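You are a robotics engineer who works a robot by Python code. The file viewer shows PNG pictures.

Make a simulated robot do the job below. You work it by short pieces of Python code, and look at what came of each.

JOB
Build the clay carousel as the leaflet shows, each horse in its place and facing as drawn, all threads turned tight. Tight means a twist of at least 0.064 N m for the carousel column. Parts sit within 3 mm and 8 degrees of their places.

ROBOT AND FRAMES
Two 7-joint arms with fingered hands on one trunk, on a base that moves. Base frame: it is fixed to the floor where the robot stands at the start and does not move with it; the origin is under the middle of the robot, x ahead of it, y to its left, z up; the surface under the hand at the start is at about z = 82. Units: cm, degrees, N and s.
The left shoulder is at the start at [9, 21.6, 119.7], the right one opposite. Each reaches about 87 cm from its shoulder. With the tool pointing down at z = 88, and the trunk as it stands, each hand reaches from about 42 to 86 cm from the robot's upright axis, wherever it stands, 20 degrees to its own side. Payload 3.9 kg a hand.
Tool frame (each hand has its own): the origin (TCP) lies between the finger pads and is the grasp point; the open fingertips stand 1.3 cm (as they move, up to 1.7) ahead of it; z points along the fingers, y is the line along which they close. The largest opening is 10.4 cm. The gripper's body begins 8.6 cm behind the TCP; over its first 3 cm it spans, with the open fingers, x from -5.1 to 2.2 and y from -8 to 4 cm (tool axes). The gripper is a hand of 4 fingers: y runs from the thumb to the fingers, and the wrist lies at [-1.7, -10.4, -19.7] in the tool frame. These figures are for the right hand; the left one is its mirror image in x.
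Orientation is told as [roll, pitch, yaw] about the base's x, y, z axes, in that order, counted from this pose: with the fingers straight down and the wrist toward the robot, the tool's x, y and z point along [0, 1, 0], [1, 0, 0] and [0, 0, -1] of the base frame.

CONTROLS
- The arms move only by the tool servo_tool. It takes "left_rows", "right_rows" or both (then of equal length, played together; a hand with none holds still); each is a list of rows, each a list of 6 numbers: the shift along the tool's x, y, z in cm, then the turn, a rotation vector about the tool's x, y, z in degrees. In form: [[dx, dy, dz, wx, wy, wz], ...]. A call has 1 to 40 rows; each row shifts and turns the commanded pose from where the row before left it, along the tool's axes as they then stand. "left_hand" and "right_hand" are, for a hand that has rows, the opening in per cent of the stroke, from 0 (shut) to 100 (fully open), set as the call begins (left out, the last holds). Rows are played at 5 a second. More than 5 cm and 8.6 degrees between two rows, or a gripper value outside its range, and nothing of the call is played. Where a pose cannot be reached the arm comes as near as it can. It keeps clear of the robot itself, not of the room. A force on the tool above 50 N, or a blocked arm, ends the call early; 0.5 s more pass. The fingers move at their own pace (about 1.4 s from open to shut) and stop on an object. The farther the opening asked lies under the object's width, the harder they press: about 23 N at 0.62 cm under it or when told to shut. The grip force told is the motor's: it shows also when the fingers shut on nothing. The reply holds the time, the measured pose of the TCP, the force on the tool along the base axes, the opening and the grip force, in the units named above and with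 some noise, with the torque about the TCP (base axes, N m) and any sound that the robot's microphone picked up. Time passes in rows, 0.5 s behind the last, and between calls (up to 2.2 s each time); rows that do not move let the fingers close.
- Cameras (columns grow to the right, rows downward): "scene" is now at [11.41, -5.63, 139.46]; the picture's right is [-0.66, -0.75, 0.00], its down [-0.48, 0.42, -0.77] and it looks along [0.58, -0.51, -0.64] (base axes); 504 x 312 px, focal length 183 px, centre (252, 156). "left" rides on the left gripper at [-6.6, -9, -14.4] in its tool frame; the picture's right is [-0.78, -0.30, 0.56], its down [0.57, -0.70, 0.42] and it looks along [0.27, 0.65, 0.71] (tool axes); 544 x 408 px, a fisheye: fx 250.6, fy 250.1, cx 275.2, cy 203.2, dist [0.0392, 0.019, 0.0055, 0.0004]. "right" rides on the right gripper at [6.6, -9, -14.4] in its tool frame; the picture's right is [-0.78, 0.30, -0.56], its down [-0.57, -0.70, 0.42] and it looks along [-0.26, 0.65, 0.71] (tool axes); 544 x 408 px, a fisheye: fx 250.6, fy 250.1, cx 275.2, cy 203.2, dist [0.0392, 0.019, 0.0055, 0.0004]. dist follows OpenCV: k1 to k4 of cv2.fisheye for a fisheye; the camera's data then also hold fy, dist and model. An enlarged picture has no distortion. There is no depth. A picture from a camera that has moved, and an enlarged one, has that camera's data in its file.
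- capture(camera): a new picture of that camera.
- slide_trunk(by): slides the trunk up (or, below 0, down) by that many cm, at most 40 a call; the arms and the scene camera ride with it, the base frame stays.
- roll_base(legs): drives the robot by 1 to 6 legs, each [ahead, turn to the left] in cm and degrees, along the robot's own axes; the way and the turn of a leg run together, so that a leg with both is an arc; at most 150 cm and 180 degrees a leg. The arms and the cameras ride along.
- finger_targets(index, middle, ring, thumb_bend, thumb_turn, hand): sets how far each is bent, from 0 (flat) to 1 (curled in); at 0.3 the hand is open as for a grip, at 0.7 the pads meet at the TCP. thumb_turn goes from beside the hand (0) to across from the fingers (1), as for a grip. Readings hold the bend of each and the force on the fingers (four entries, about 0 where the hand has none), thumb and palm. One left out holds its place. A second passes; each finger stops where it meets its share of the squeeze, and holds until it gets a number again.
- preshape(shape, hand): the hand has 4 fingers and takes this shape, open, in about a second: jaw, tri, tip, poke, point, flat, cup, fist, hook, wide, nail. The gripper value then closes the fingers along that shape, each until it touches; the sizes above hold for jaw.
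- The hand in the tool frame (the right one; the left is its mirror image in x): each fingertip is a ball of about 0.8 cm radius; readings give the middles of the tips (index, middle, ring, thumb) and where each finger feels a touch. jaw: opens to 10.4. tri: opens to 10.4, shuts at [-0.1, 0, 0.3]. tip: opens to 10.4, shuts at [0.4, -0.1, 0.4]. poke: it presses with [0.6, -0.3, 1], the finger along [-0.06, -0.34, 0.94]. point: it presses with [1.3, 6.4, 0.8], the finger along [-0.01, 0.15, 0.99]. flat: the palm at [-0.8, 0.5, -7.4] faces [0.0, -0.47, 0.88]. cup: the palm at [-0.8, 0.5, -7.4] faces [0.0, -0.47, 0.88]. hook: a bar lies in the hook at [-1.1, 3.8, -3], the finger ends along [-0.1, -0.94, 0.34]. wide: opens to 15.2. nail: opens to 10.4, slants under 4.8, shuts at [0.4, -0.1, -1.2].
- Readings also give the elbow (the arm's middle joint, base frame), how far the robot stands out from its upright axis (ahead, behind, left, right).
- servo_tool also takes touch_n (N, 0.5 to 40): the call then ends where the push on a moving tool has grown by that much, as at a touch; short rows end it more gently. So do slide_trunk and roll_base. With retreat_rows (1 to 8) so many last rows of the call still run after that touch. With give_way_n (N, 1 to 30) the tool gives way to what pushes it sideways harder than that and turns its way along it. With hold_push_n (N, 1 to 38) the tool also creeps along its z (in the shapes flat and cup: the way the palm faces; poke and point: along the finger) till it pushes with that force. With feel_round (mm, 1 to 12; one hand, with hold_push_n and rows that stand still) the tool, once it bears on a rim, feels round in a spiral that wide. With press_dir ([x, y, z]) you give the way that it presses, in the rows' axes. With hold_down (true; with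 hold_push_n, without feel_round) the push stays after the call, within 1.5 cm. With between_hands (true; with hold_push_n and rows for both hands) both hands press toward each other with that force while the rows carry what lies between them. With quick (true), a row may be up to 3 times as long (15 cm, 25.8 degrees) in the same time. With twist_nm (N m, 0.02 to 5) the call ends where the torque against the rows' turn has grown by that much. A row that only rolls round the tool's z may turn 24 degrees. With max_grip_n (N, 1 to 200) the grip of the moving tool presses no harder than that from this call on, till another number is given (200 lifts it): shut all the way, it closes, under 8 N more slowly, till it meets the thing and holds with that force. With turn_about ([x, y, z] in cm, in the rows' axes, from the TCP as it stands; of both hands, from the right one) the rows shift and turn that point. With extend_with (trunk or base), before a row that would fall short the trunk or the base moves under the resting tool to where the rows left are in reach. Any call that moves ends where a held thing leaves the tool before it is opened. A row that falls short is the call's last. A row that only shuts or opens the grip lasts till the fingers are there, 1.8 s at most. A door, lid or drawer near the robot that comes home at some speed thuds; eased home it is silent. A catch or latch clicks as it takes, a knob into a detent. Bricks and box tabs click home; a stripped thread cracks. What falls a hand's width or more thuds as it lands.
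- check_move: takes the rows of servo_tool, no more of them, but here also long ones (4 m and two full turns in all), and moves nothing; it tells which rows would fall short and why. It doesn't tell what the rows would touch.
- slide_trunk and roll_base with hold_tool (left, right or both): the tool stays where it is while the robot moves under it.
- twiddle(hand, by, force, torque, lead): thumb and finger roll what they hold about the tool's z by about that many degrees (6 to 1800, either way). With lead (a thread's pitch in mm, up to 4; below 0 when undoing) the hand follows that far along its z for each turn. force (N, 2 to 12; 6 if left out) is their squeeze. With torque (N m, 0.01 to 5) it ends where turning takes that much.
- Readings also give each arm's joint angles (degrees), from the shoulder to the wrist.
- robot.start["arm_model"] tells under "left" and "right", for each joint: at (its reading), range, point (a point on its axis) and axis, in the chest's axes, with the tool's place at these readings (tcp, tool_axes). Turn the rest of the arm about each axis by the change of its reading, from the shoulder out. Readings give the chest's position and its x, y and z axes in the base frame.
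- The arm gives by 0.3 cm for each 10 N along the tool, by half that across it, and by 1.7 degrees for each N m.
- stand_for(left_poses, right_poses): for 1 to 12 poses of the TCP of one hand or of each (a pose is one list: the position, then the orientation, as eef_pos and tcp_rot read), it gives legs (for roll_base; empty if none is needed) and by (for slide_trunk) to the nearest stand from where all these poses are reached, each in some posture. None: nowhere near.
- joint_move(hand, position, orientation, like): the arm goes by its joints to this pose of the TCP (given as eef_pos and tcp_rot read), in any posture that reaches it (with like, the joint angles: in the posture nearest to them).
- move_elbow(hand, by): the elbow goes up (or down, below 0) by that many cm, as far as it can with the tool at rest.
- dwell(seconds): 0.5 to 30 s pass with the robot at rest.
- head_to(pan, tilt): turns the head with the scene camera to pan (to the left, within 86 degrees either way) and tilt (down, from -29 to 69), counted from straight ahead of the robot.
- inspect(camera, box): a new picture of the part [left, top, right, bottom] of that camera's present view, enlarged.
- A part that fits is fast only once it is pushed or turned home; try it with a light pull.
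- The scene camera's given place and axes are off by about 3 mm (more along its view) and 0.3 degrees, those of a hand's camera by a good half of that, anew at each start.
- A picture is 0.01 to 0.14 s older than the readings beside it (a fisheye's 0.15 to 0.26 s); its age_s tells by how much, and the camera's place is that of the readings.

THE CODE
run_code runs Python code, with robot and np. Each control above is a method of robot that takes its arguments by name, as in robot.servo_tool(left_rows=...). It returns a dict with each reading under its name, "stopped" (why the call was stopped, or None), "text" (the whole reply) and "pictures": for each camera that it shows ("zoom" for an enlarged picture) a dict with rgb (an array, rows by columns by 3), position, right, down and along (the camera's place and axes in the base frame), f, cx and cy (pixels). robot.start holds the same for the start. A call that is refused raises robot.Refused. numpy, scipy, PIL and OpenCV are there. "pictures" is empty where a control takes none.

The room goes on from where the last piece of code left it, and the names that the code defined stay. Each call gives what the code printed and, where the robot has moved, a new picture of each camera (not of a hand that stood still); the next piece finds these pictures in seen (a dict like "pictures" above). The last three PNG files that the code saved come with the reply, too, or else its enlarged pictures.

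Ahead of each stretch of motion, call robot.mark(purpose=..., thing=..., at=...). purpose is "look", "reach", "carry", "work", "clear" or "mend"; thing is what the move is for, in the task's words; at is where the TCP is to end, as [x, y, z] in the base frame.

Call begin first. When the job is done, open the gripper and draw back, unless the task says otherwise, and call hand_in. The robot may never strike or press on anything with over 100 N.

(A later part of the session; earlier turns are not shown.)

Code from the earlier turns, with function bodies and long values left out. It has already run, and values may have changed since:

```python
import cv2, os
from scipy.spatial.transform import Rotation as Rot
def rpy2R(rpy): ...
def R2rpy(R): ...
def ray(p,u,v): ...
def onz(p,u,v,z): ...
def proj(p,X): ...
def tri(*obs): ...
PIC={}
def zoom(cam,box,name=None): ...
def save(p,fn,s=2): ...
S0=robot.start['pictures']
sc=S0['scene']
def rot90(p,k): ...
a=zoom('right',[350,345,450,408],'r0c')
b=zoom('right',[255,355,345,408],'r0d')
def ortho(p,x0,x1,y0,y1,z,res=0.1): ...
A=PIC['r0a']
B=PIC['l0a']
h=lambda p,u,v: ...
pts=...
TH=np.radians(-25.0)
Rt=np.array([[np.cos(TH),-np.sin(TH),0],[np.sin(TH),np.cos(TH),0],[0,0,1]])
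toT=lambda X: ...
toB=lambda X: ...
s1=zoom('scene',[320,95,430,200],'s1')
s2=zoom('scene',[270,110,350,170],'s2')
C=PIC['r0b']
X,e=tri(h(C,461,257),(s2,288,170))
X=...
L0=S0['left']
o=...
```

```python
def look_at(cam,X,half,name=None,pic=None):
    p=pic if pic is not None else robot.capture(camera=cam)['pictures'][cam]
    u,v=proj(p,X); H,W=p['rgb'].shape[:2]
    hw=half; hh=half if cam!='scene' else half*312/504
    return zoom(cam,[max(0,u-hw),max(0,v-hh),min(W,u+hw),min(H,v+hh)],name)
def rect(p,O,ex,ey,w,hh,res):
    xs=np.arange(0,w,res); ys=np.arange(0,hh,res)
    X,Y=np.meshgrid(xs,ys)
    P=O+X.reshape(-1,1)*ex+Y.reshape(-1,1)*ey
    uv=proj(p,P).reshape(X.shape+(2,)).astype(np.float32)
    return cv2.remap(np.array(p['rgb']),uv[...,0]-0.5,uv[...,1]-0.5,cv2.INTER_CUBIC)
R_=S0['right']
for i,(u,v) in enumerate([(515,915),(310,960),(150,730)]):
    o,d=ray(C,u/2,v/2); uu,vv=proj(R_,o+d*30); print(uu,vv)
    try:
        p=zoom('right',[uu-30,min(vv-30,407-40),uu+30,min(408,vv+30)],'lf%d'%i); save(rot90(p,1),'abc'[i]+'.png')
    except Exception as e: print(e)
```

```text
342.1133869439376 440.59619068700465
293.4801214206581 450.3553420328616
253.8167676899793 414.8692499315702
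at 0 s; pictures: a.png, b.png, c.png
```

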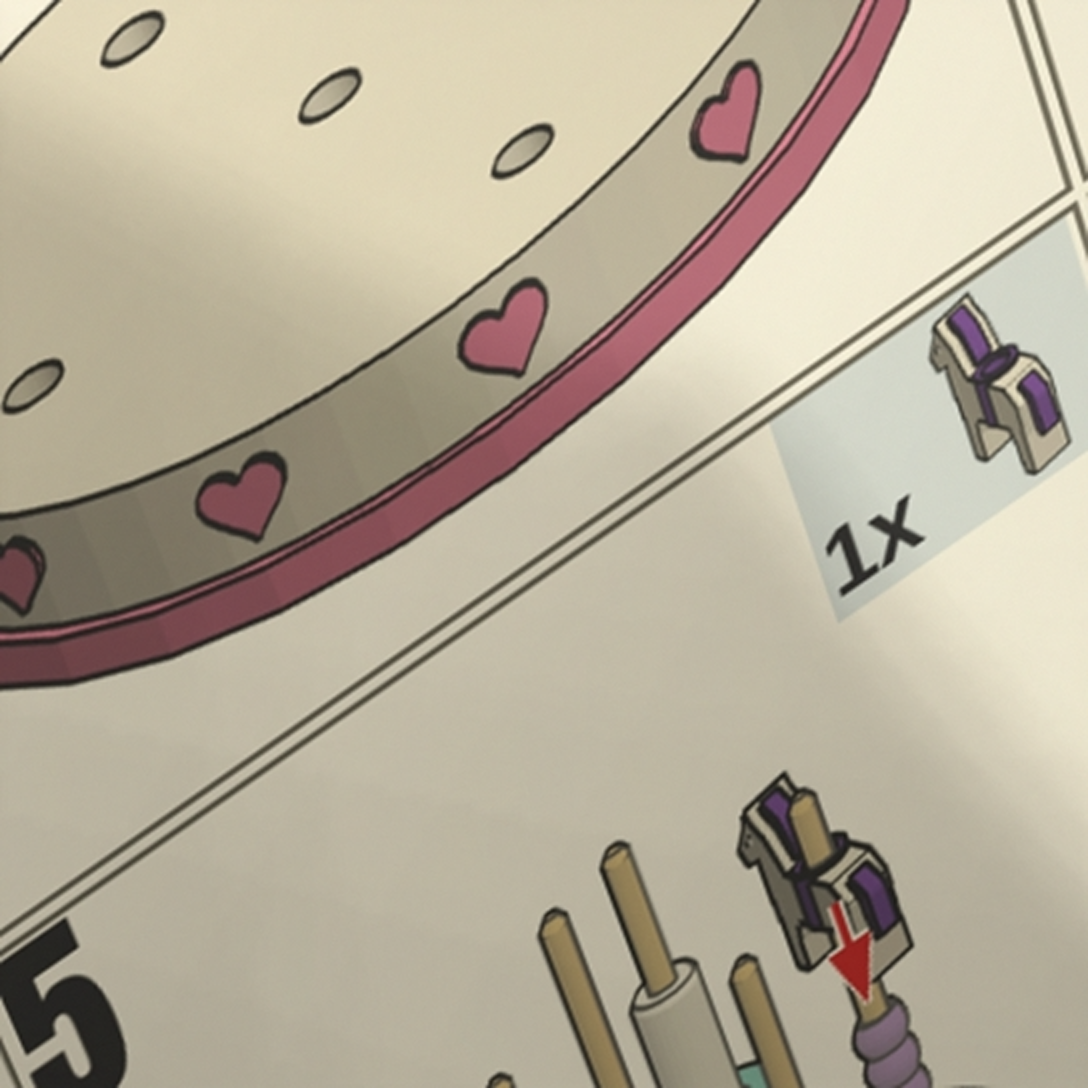

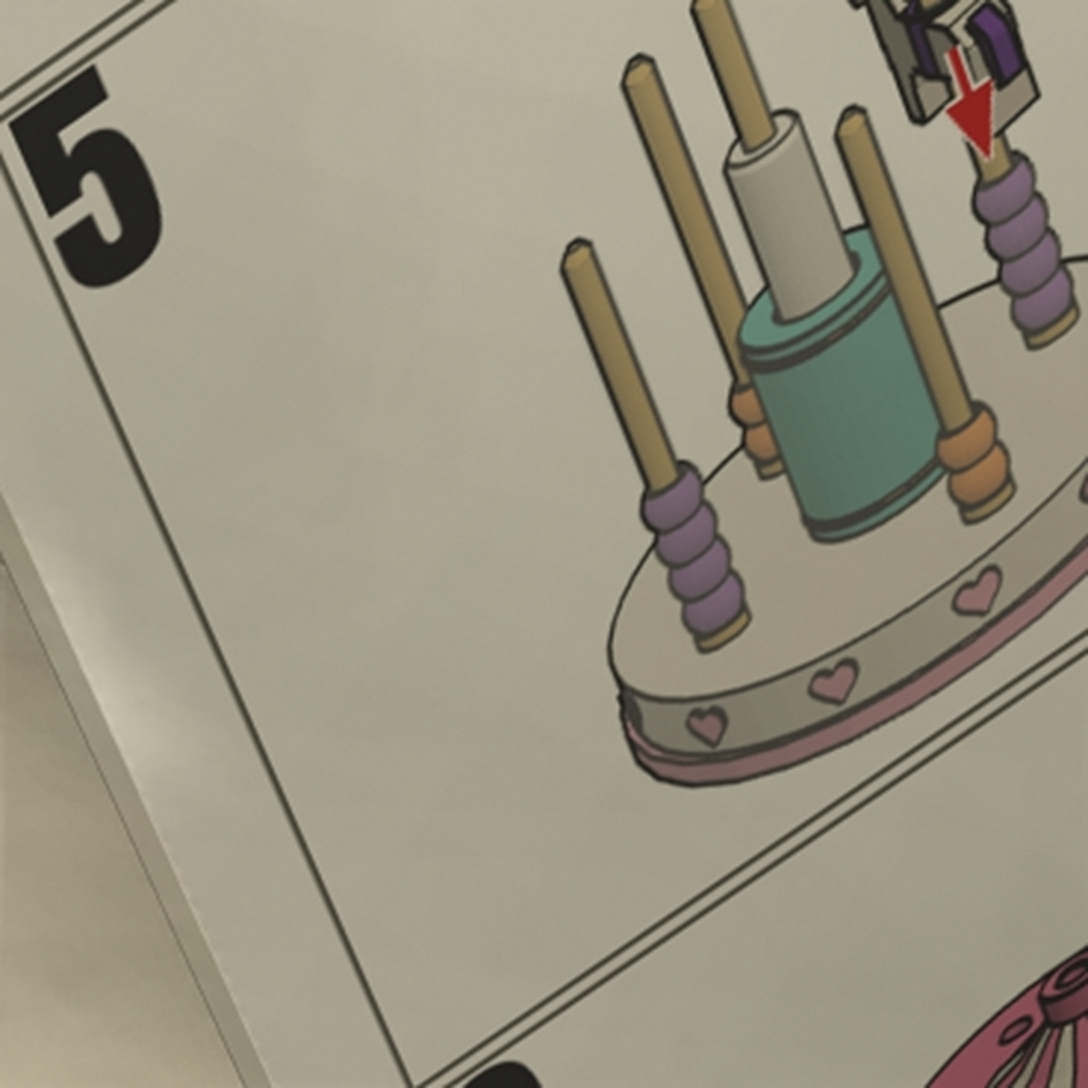

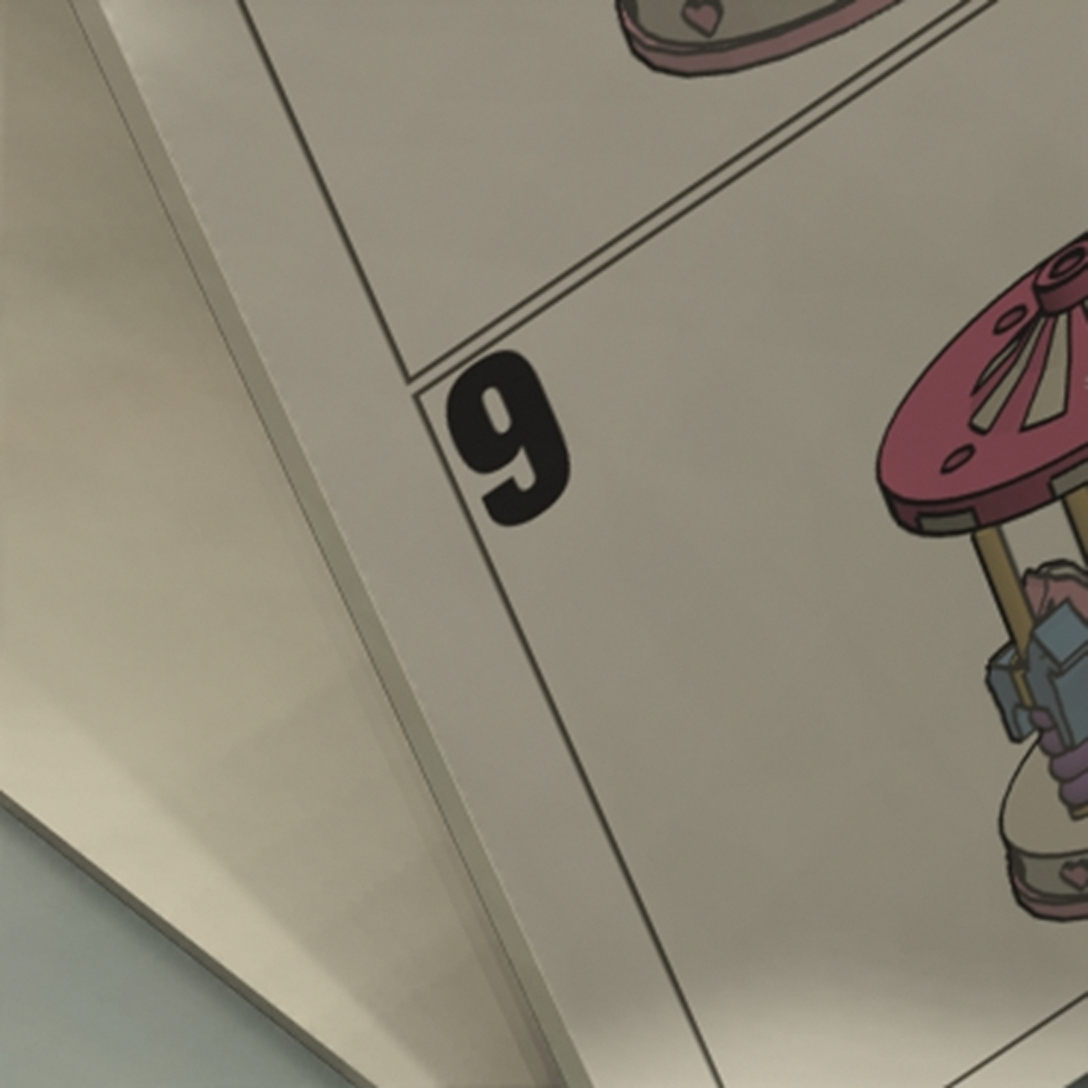

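```python
from scipy.optimize import least_squares
AM=robot.start['arm_model']
def rodr(a,t):
    K=np.array([[0,-a[2],a[1]],[a[2],0,-a[0]],[-a[1],a[0],0]]); return np.eye(3)+np.sin(t)*K+(1-np.cos(t))*K@K
for s in AM:
    AM[s]['A']=np.array(AM[s]['axis']); AM[s]['A']/=np.linalg.norm(AM[s]['A'],axis=1)[:,None]; AM[s]['P']=np.array(AM[s]['point'])
def fk(s,q,full=False):
    m=AM[s]; R=np.eye(3); t=np.zeros(3); pts=[];ax=[]
    for i in range(7):
        p=m['P'][i]; pts.append(R@p+t); ax.append(R@m['A'][i])
        Ri=rodr(m['A'][i],np.radians(q[i]-m['at'][i]))
        t=t+R@(p-Ri@p); R=R@Ri
    pos=R@np.array(m['tcp'])+t; Rm=R@np.array(m['tool_axes']).T
    return (pos,Rm,np.array(pts),np.array(ax)) if full else (pos,Rm)
def ik(s,pos,Rm,q0,it=60,margin=4):
    rg=np.array(AM[s]['range']); lo=rg[:,0]+margin; hi=rg[:,1]-margin; q=np.clip(np.array(q0,float),lo,hi)
    for k in range(it):
        p,R,pts,ax=fk(s,q,True)
        e=np.r_[pos-p,20*Rot.from_matrix(Rm@R.T).as_rotvec()]
        if np.linalg.norm(e)<0.02: break
        J=np.vstack([np.cross(ax,p-pts).T,20*ax.T])
        act=np.ones(7,bool)
        for _ in range(3):
            Ja=J*act; dq=np.degrees(Ja.T@np.linalg.solve(Ja@Ja.T+0.5*np.eye(6),e))
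            bad=((q<=lo+1e-6)&(dq<0))|((q>=hi-1e-6)&(dq>0))
            if not bad.any(): break
            act&=~bad
        dq*=min(1,15/max(1e-9,np.abs(dq).max())); q=np.clip(q+dq,lo,hi)
    return q,np.linalg.norm(e)
def Rz(a): return Rot.from_euler('z',a,degrees=True).as_matrix()
def chestT(u0,v0,psi,zc,X,yaw):
    # table-frame target -> chest frame
    return Rz(-psi)@(np.array(X,float)-[u0,v0,zc]), rpy2R([0,0,yaw-psi])
def yawrange(s,st,X,y0,q0):
    q,e=ik(s,*chestT(*st,X,y0),q0,150)
    if e>0.1: return None
    out=[]
    for sg in(-1,1):
        qq=q.copy(); y=y0
        while abs(y-y0)<200:
            q2,e=ik(s,*chestT(*st,X,y+sg*10),qq)
            if e>0.1: break
            qq=q2;y+=sg*10
        out.append(y)
    return out
ql=robot.start['left_joint angles']; qr=robot.start['right_joint angles']
T=dict(pole1=(88,4,94),col=(88,-15.3,95),yh=(73.3,1.3,85),roof=(71.6,-10.5,86),ph=(67.5,-27.5,85),wh=(84,-30,85),car=(77.5,-48,89),carhi=(77.5,-48,110),carR=(77.5,-53,90))
for st in [(14,-25,-10,117),(14,-30,-20,117),(13,-32,-30,117),(13,-32,-30,125),(13,-38,-30,117)]:
    print(st,{n:yawrange('left',st,X,(-30 if n.startswith('car') else 0),ql) for n,X in T.items()})
```

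```text
(14, -25, -10, 117) {'pole1': [0, 110], 'col': [-20, 90], 'yh': [-10, 200], 'roof': [-30, 200], 'ph': [-50, 200], 'wh': [-30, 60], 'car': [-40, 30], 'carhi': [-40, 30], 'carR': [-40, 10]}
(14, -30, -20, 117) {'pole1': None, 'col': [-10, 120], 'yh': [-10, 200], 'roof': [-20, 200], 'ph': [-50, 200], 'wh': [-30, 100], 'car': [-50, 70], 'carhi': [-40, 70], 'carR': [-50, 50]}
(13, -32, -30, 117) {'pole1': None, 'col': [-10, 130], 'yh': [0, 200], 'roof': [-20, 200], 'ph': [-40, 200], 'wh': [-30, 130], 'car': [-50, 100], 'carhi': [-50, 90], 'carR': [-50, 80]}
(13, -32, -30, 125) {'pole1': None, 'col': [-10, 130], 'yh': [-30, 200], 'roof': [-20, 200], 'ph': [-60, 200], 'wh': [-30, 110], 'car': [-50, 90], 'carhi': [-50, 100], 'carR': [-50, 70]}
(13, -38, -30, 117) {'pole1': None, 'col': [0, 140], 'yh': None, 'roof': [-10, 200], 'ph': [-40, 200], 'wh': [-20, 150], 'car': [-50, 170], 'carhi': [-40, 100], 'carR': [-50, 110]}
at 0 s; pictures: none, as the robot has not moved
```

```python
qlf=[103.7,46.8,-66.7,93.0,76.4,-89.4,68.3]
def best(s,st,X,q0,ys=(0,-30,30,-60,60)):
    for y in ys:
        r=yawrange(s,st,X,y,q0)
        if r: return r
for st in [(14,-25,-10,117),(14,-30,-20,117),(13,-32,-30,117),(13,-32,-30,125)]:
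    print('Lflip',st,{n:best('left',st,X,qlf) for n,X in T.items()})
for st in [(15,0,0,117),(14,-5,15,117),(14,-10,15,125),(14,-15,10,125)]:
    print('R',st,{n:best('right',st,X,qr) for n,X in T.items()})
st=(14,-30,-20,117)
for q0 in (ql,qlf):
  for y in (-90,-60,-30,0,30,60):
    q,e=ik('left',*chestT(*st,T['car'],y),q0,150); p,R,pts,ax=fk('left',q,True)
    W=pts@Rz(st[2]).T+[st[0],st[1],st[3]]
    print(y,round(e,2),q.round(0),'elbow',W[3],'j5',W[4],'j6',W[5])
```

```text
Lflip (14, -25, -10, 117) {'pole1': [-80, 110], 'col': [-90, 90], 'yh': [-200, 110], 'roof': [-200, 90], 'ph': [-200, 70], 'wh': [-100, 70], 'car': [-100, 30], 'carhi': [-100, 30], 'carR': [-80, 10]}
Lflip (14, -30, -20, 117) {'pole1': [-80, 130], 'col': [-110, 120], 'yh': [-70, 120], 'roof': [-200, 90], 'ph': [-200, 70], 'wh': [-130, 110], 'car': [-130, 80], 'carhi': [-130, 80], 'carR': [-120, 60]}
Lflip (13, -32, -30, 117) {'pole1': [-70, 130], 'col': [-120, 140], 'yh': [-200, 120], 'roof': [-200, 100], 'ph': [-200, 70], 'wh': [-150, 110], 'car': [-160, 110], 'carhi': [-150, 90], 'carR': [-140, 90]}
Lflip (13, -32, -30, 125) {'pole1': [-70, 130], 'col': [-110, 130], 'yh': [0, 130], 'roof': [-200, 100], 'ph': [-200, 70], 'wh': [-120, 120], 'car': [-150, 100], 'carhi': [-160, 110], 'carR': [-130, 80]}
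R (15, 0, 0, 117) {'pole1': [-40, 70], 'col': [-80, 80], 'yh': None, 'roof': [-90, 220], 'ph': [-100, 200], 'wh': [-110, 80], 'car': [-140, 70], 'carhi': [-70, 30], 'carR': [-130, 50]}
R (14, -5, 15, 117) {'pole1': [-60, 90], 'col': [-100, 100], 'yh': [-80, 230], 'roof': [-80, 240], 'ph': [-90, 200], 'wh': [-140, 110], 'car': [-170, 100], 'carhi': [-120, 90], 'carR': [-160, 80]}
R (14, -10, 15, 125) {'pole1': [-30, 70], 'col': [-90, 100], 'yh': None, 'roof': [-80, 230], 'ph': [-90, 200], 'wh': [-120, 100], 'car': [-170, 110], 'carhi': [-160, 130], 'carR': [-160, 90]}
R (14, -15, 10, 125) {'pole1': None, 'col': [-70, 80], 'yh': None, 'roof': None, 'ph': [-90, 230], 'wh': [-100, 90], 'car': [-160, 120], 'carhi': [-150, 130], 'carR': [-160, 100]}
-90 17.95 [ 121.   50. -141.   85.  -89.    1. -168.] elbow [ 54.55 -10.94 134.67] j5 [ 63.38 -16.57 130.4 ] j6 [ 72.65 -30.9  113.57]
-60 4.72 [  91.   52. -103.   76.  -85.   29. -168.] elbow [ 58.44  -8.6  122.8 ] j5 [ 66.55 -15.73 119.43] j6 [ 73.02 -36.45 109.25]
-30 0.01 [  78.   46.  -78.   78. -117.   53. -131.] elbow [ 58.81  -9.76 117.  ] j5 [ 65.71 -18.54 115.21] j6 [ 69.3  -41.32 108.65]
0 0.0 [  83.   38.  -82.   75. -125.   71.  -98.] elbow [ 58.94 -14.36 118.16] j5 [ 65.03 -23.72 116.39] j6 [ 67.06 -46.32 108.65]
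30 0.0 [  86.   27.  -83.   61. -122.   88.  -76.] elbow [ 58.   -20.15 117.89] j5 [ 64.54 -29.23 116.26] j6 [ 67.62 -51.76 108.65]
60 0.0 [  87.   13.  -82.   35. -117.  100.  -62.] elbow [ 55.29 -26.67 116.56] j5 [ 63.49 -34.35 115.27] j6 [ 70.82 -56.19 108.65]
-90 0.0 [ 70.  44. -69.  79.  99. -51. -28.] elbow [ 58.44  -9.5  113.78] j5 [ 65.2  -18.46 112.43] j6 [ 79.18 -37.56 108.65]
-60 0.0 [ 72.  50. -79.  93.  67. -43.  27.] elbow [ 58.25  -7.09 114.93] j5 [ 63.29 -16.83 112.17] j6 [ 73.74 -38.12 108.65]
-30 0.01 [ 74.  47. -84.  97.  47. -56.  71.] elbow [ 58.5   -8.51 115.11] j5 [ 62.35 -18.58 111.69] j6 [ 69.3  -41.32 108.66]
0 0.01 [ 79.  40. -88.  93.  47. -75. 101.] elbow [ 58.87 -12.93 115.98] j5 [ 61.97 -23.17 112.33] j6 [ 67.05 -46.31 108.66]
30 0.0 [ 82.  29. -89.  81.  57. -91. 123.] elbow [ 58.23 -18.63 115.94] j5 [ 61.58 -28.9  112.57] j6 [ 67.62 -51.76 108.65]
60 0.01 [  84.   16.  -87.   59.   68. -103.  140.] elbow [ 56.04 -24.83 115.01] j5 [ 60.96 -34.64 112.28] j6 [ 70.82 -56.19 108.65]
at 0 s; pictures: none, as the robot has not moved
```

```python
ST={k:v for k,v in robot.start.items()}
def upd(r):
    for k,v in r.items():
        if k!='pictures': ST[k]=v
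    return r
def pose(s): return np.array(ST[s+'_eef_pos'],float),rpy2R(ST[s+'_tcp_rot'])
def RT(yaw,tilt=None):
    R=rpy2R([0,0,yaw-25.0])
    return R if tilt is None else R@Rot.from_rotvec(tilt,degrees=True).as_matrix()
def path(p0,R0_,wps,step=3.0,ang=7.0,blend=2.5,ease=True,minrows=1):
    """dense pose path through waypoints [(pos,R)], corners rounded, then cut in rows"""
    P=[np.array(p0,float)]+[np.array(w[0],float) for w in wps]; Rs=[R0_]+[w[1] for w in wps]
    L=[max(np.linalg.norm(P[i+1]-P[i]),np.degrees(Rot.from_matrix(Rs[i].T@Rs[i+1]).magnitude())*step/ang,1e-6) for i in range(len(wps))]
    S=np.r_[0,np.cumsum(L)]
    def lin(s):
        i=min(max(np.searchsorted(S,s,'right')-1,0),len(L)-1); t=np.clip((s-S[i])/L[i],0,1)
        return P[i]+(P[i+1]-P[i])*t, Rs[i]@Rot.from_rotvec(t*Rot.from_matrix(Rs[i].T@Rs[i+1]).as_rotvec()).as_matrix()
    def at(s):
        p,R=lin(s)
        for i in range(1,len(P)-1):
            b=min(blend,L[i-1]/2,L[i]/2)
            if abs(s-S[i])<b:
                t=(s-S[i]+b)/(2*b); a=lin(S[i]-b)[0]; c=lin(S[i]+b)[0]
                p=(1-t)**2*a+2*t*(1-t)*P[i]+t*t*c
        return p,R
    tot=S[-1]; n=max(minrows,int(np.ceil(tot/step)))
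    w=np.ones(n)
    if ease and n>=2: w=np.r_[0.45,np.ones(n-1),0.6,0.3] if n>2 else np.array([0.7,1,0.5])
    ss=np.cumsum(w)/w.sum()*tot
    return [at(s) for s in ss]
def torows(p0,R0_,poses):
    rows=[];p=np.array(p0,float);R=R0_
    for pn,Rn in poses:
        rows.append([float(x) for x in np.r_[R.T@(pn-p),Rot.from_matrix(R.T@Rn).as_rotvec(degrees=True)]]); p,R=pn,Rn
    return rows
def show(s='left'):
    p,R=pose(s); rpy=R2rpy(Rt.T@R)
    print(s,'t=%.1f'%ST['clock'],'T',toT(p),'rpyT',rpy,'w',ST[s+'_grip_width'],'gf',ST[s+'_grip_force'],'F',ST[s+'_contact_force'],'M',ST[s+'_moment'],'stop:',ST['stopped'])
def mark(purpose,thing,atT): robot.mark(purpose=purpose,thing=thing,at=[float(x) for x in toB(atT)])
p,R=pose('right')
rows=torows(p,R,path(p,R,[(p+[0,0,8],R)]))
print(robot.check_move(right_rows=rows)['text'])
for uv in [(1512,440),(1400,530),(1512,690),(1440,600)]:
    print([onz(sc,uv[0]/3,uv[1]/3,z)[:2] for z in (0,45,90)])
q,e=ik('left',np.array([48,23,-3.]),rpy2R([0,0,-10]),qlf,200); print(q,e,fk('left',q,True)[2][3:6]); qready=q
for i in range(3):
    r=robot.capture(camera='left'); print(list(r.keys()), r['pictures']['left']['position'], r.get('left_eef_pos'))
```

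```text
every row is in reach
right fingertips at the last pose, as now bent (base frame): [[40.2, -48.8, 114.0], [40.3, -51.1, 113.9], [40.2, -53.5, 114.3], [28.3, -50.0, 114.2]]
[array([ -59.89, -367.05]), array([ -36.88, -250.43]), array([ -13.88, -133.81])]
[array([ -36.98, -262.02]), array([ -21.36, -179.29]), array([ -5.75, -96.56])]
[array([ -65.96, -206.22]), array([ -40.99, -141.5 ]), array([-16.03, -76.77])]
[array([ -49.76, -231.82]), array([ -30.02, -158.83]), array([-10.28, -85.85])]
[ 76.3  107.56 -51.55 139.93  92.72 -65.88  49.37] 0.000635893472323271 [[11.5  49.12 11.28]
 [19.99 41.87 13.11]
 [38.01 26.47 16.65]]
['stopped', 'text', 'taken', 'pictures'] [ 44.17 -10.37 129.88] None
['stopped', 'text', 'taken', 'pictures'] [ 44.17 -10.37 129.88] None
['stopped', 'text', 'taken', 'pictures'] [ 44.17 -10.37 129.88] None
at 0 s; pictures: scene
```

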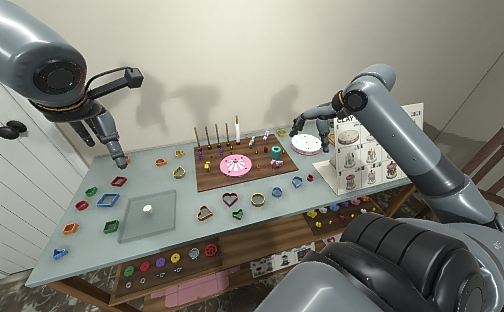

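```python
robot.mark(purpose='reach',thing='carousel parts',at=[34.4,-49.9,119.5])
upd(robot.slide_trunk(by=6))
p,R=pose('right')
upd(robot.servo_tool(right_rows=torows(p,R,path(p,R,[(np.array([p[0],p[1],119.5]),R)]))))
show('right')
q,e=ik('left',np.array([53,14,-5.]),rpy2R([0,0,-10]),qlf,200); print(q,e)
robot.mark(purpose='reach',thing='carousel parts',at=[53,14,118])
r=upd(robot.joint_move(hand='left',position=[53,14,118],orientation=[0,0,-10],like=[float(x) for x in q]))
print(r['text'])
```

```text
right t=2.6 T [ 52.3  -30.71 119.69] rpyT [ 0.   0.1 25. ] w 10.37 gf 0.1 F [-0.4, -0.2, -0.4] M [0.02, 0.0, 0.02] stop: None
[ 82.54  83.1  -60.8  132.06  77.25 -73.96  62.68] 0.0185052136475949
clock: 7.3
left_eef_pos: [53.02, 14.01, 117.98]
left_tcp_rot: [-0.1, 0.1, -10.1]
left_contact_force: [0.7, -0.6, -0.4]
left_moment: [0.0, 0.03, 0.01]
left_grip_width: 10.39
left_grip_force: 0.0
left_shape: jaw
left_bend: [0.3, 0.3, 0.3, 0.3, 0.98]
left_finger forces: [0.0, 0.0, 0.1, 0.1, 0.1, 0.0]
left_fingertips: [[-1.17, 5.89, 0.27], [1.1, 6.02, 0.46], [3.52, 5.95, -0.02], [0.02, -5.97, 0.13]]
left_joint angles: [80.6, 82.7, -58.9, 132.1, 76.8, -74.5, 62.5]
left_elbow: [23.3, 46.3, 131.48]
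right_eef_pos: [34.39, -49.94, 119.67]
right_tcp_rot: [0.0, 0.1, 0.0]
right_contact_force: [0.5, -1.2, 0.3]
right_moment: [0.0, -0.01, 0.01]
right_grip_width: 10.37
right_grip_force: 0.1
right_shape: jaw
right_bend: [0.3, 0.3, 0.3, 0.3, 0.98]
right_finger forces: [0.0, 0.1, 0.1, 0.0, 0.1, 0.1]
right_fingertips: [[1.18, 5.92, 0.31], [-1.08, 6.03, 0.4], [-3.5, 6.0, -0.01], [0.03, -6.03, 0.1]]
right_joint angles: [-31.5, 65.0, 70.1, 129.5, 90.4, -95.0, 10.8]
right_elbow: [-2.09, -49.2, 115.7]
trunk travel left (down, up): [-68.5, 25.5]
robot x, y, heading: [-0.08, 0.11, -0.0]
stands out: [61.0, 23.5, 52.7, 55.6]
chest position: [-0.01, -0.02, 123.27]
chest axes: [[1.0, 0.0, 0.0], [0.0, 1.0, 0.0001], [0.0, -0.0001, 1.0]]
head pan, tilt: [-41.3, 40.0]
at 7 s; pictures: scene, right, left
```

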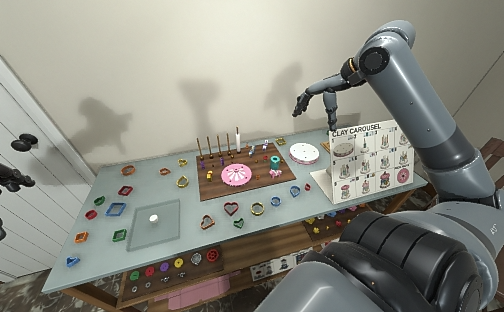

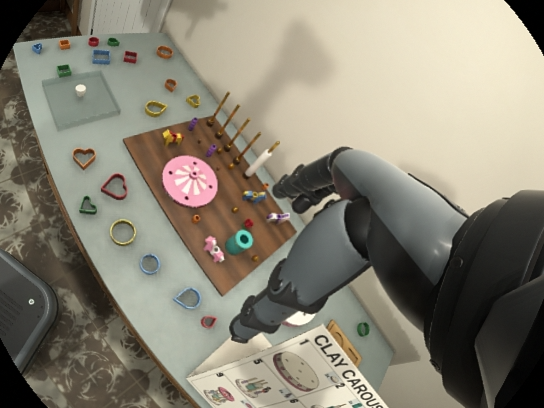

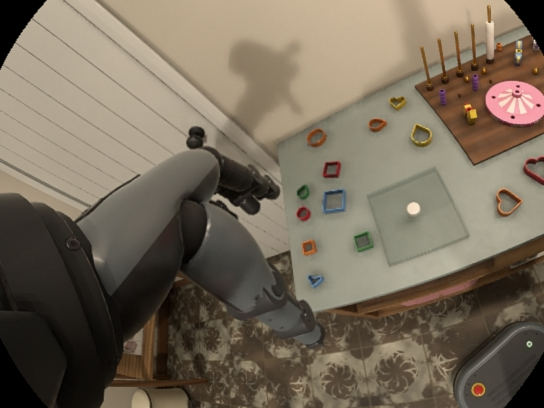

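```python
a=zoom('scene',[325,118,421,207],'s3'); save(a,'a.png',3)
robot.mark(purpose='reach',thing='carousel parts',at=[47,-60,118])
r=upd(robot.roll_base(legs=[[0,-91],[32.5,0],[0,46]]))
print(r['text'])
```

```text
clock: 16.6
left_eef_pos: [21.68, -82.97, 117.96]
left_tcp_rot: [0.0, -0.1, -91.6]
left_contact_force: [-0.1, -0.3, 0.4]
left_moment: [-0.01, 0.0, 0.01]
left_grip_width: 10.39
left_grip_force: 0.0
left_shape: jaw
left_bend: [0.3, 0.3, 0.3, 0.3, 0.98]
left_finger forces: [0.0, 0.1, 0.1, 0.0, 0.1, 0.0]
left_fingertips: [[-1.17, 5.89, 0.27], [1.1, 6.02, 0.46], [3.52, 5.95, -0.02], [0.02, -5.97, 0.13]]
left_joint angles: [80.5, 82.7, -58.8, 132.1, 76.8, -74.5, 62.4]
left_elbow: [49.27, -48.97, 131.36]
right_eef_pos: [-44.28, -74.18, 119.53]
right_tcp_rot: [0.0, 0.0, -81.5]
right_contact_force: [-0.4, -0.5, -0.4]
right_moment: [0.04, 0.06, 0.04]
right_grip_width: 10.37
right_grip_force: 0.1
right_shape: jaw
right_bend: [0.3, 0.3, 0.3, 0.3, 0.98]
right_finger forces: [0.1, 0.0, 0.0, 0.1, 0.1, 0.1]
right_fingertips: [[1.18, 5.92, 0.31], [-1.08, 6.03, 0.4], [-3.5, 6.0, -0.01], [0.03, -6.03, 0.1]]
right_joint angles: [-31.5, 65.0, 70.0, 129.4, 90.4, -95.1, 10.8]
right_elbow: [-48.99, -37.28, 115.78]
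trunk travel left (down, up): [-68.4, 25.6]
robot x, y, heading: [0.3, -32.43, -81.2]
stands out: [61.0, 24.4, 52.7, 55.6]
chest position: [-0.04, -32.69, 123.22]
chest axes: [[0.1485, -0.9889, -0.0001], [0.9889, 0.1485, 0.0001], [-0.0001, -0.0001, 1.0]]
head pan, tilt: [-41.3, 40.0]
stops so far: 1
stopped in leg 3: the robot was blocked (the scanner: something stands in the base's way); the commanded pose is now the measured one
at 17 s; pictures: scene, right, left, a.png
```

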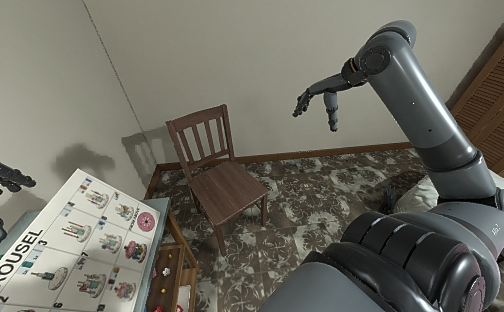

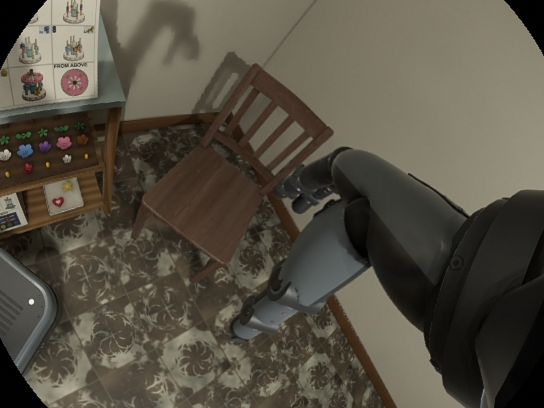

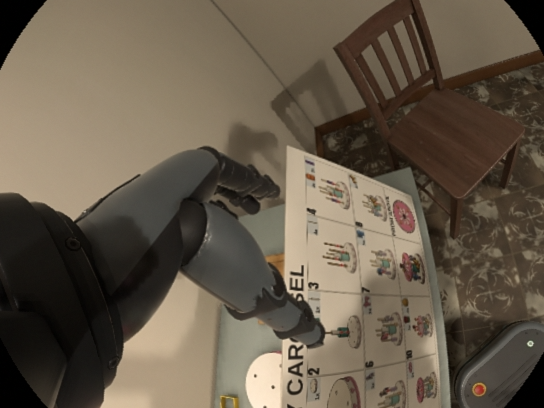

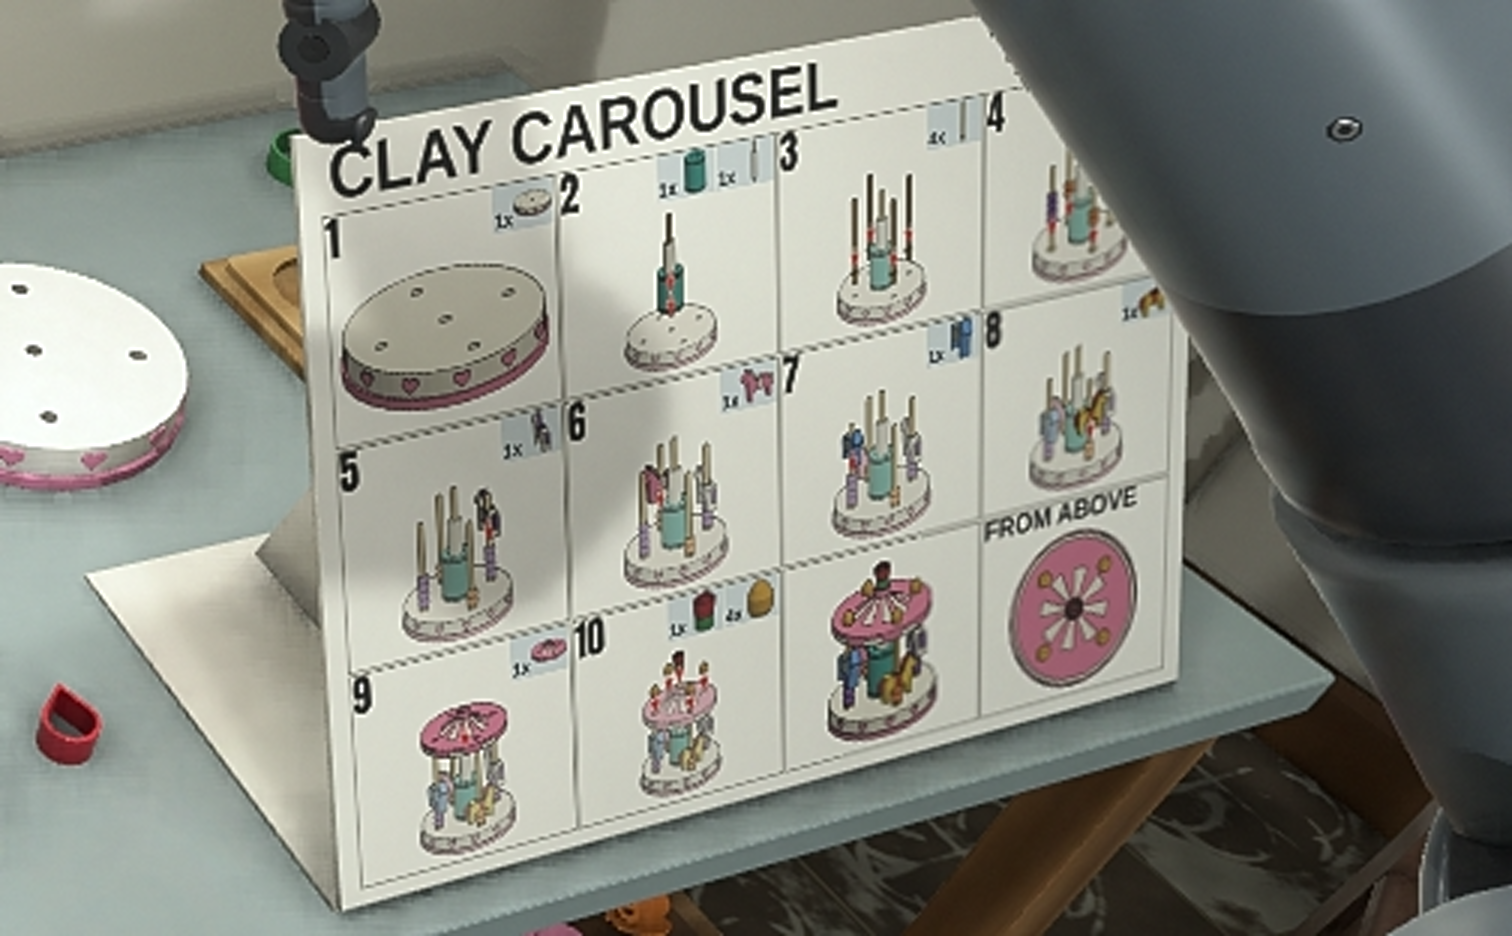

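```python
S1=dict(seen)
def rect_panel(p,O,ex,ey,w,hh,res=0.02): return rect(p,O,ex,ey,w,hh,res)
L1=S1['left']
pan={'2':(345,328),'3':(340,255),'4':(335,192),'6':(388,392),'7':(388,325),'8':(382,260),'9':(425,392),'10':(422,325),'11':(412,265),'12':(403,215)}
a=zoom('left',[300,160,430,290],'lfA'); save(rot90(a,-1),'a.png')
b=zoom('left',[305,285,435,408],'lfB'); save(rot90(b,-1),'b.png')
c=zoom('left',[370,230,440,300],'lfC'); save(rot90(c,-1),'c.png')
```

```text
at 17 s; pictures: a.png, b.png, c.png
```

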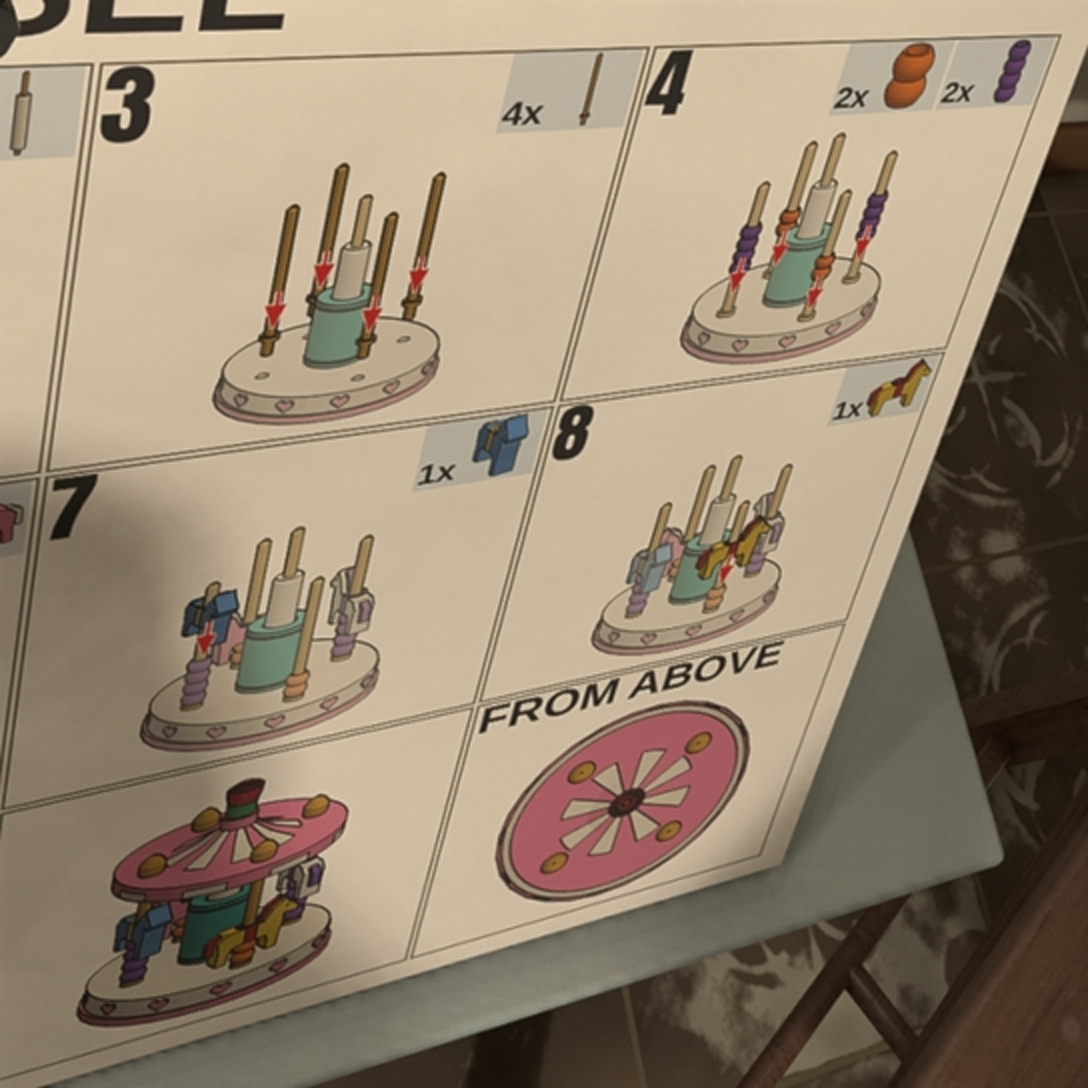

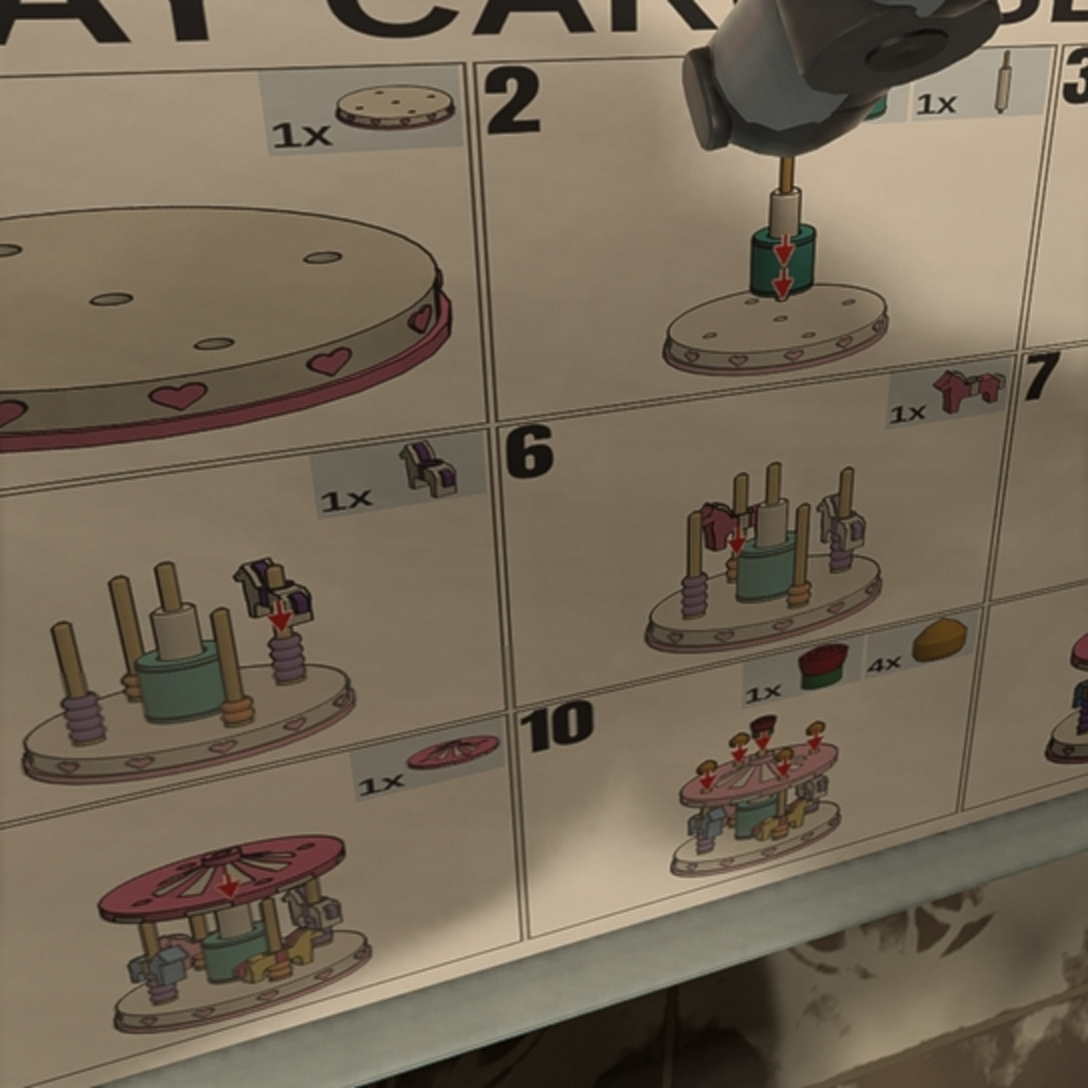

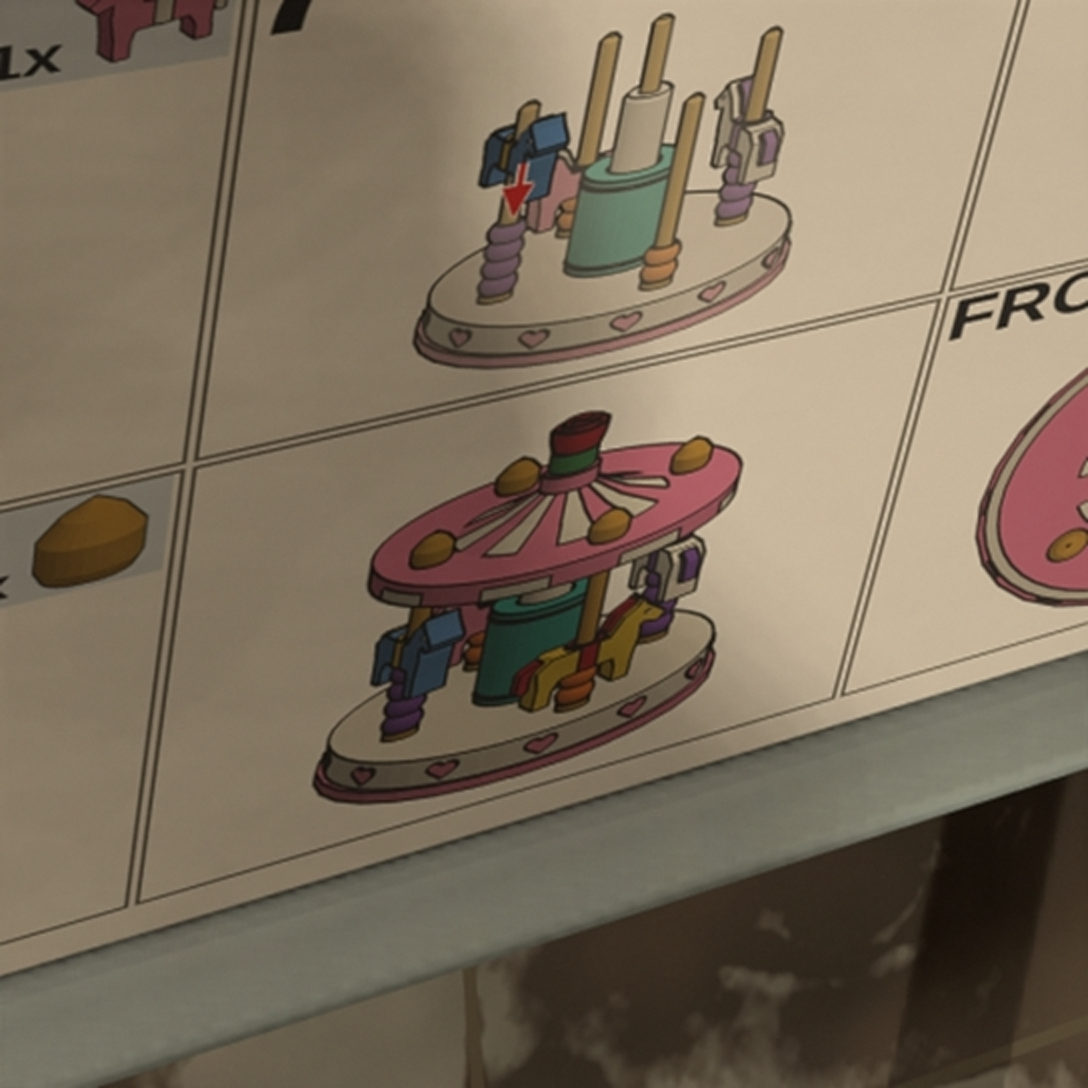

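```python
for n,(u,v) in pan.items():
    try: zoom('left',[u-30,v-30,u+30,min(408,v+30)],'pan'+n)
    except Exception as e: print(n,e)
zoom('left',[295,270,345,320],'icon2')
zoom('left',[300,375,380,408],'pan1')
m=np.vstack([np.hstack([rot90(PIC['pan12'],-1),rot90(PIC['icon2'],-1)]),np.hstack([rot90(PIC['pan3'],-1),rot90(PIC['pan4'],-1)])])
save(m,'a.png',1.3)
b=zoom('left',[410,280,544,408],'base1'); save(b,'b.png',1.5)
c=zoom('right',[0,130,170,390],'base2'); save(c,'c.png',1.5)
```

```text
at 17 s; pictures: a.png, b.png, c.png
```

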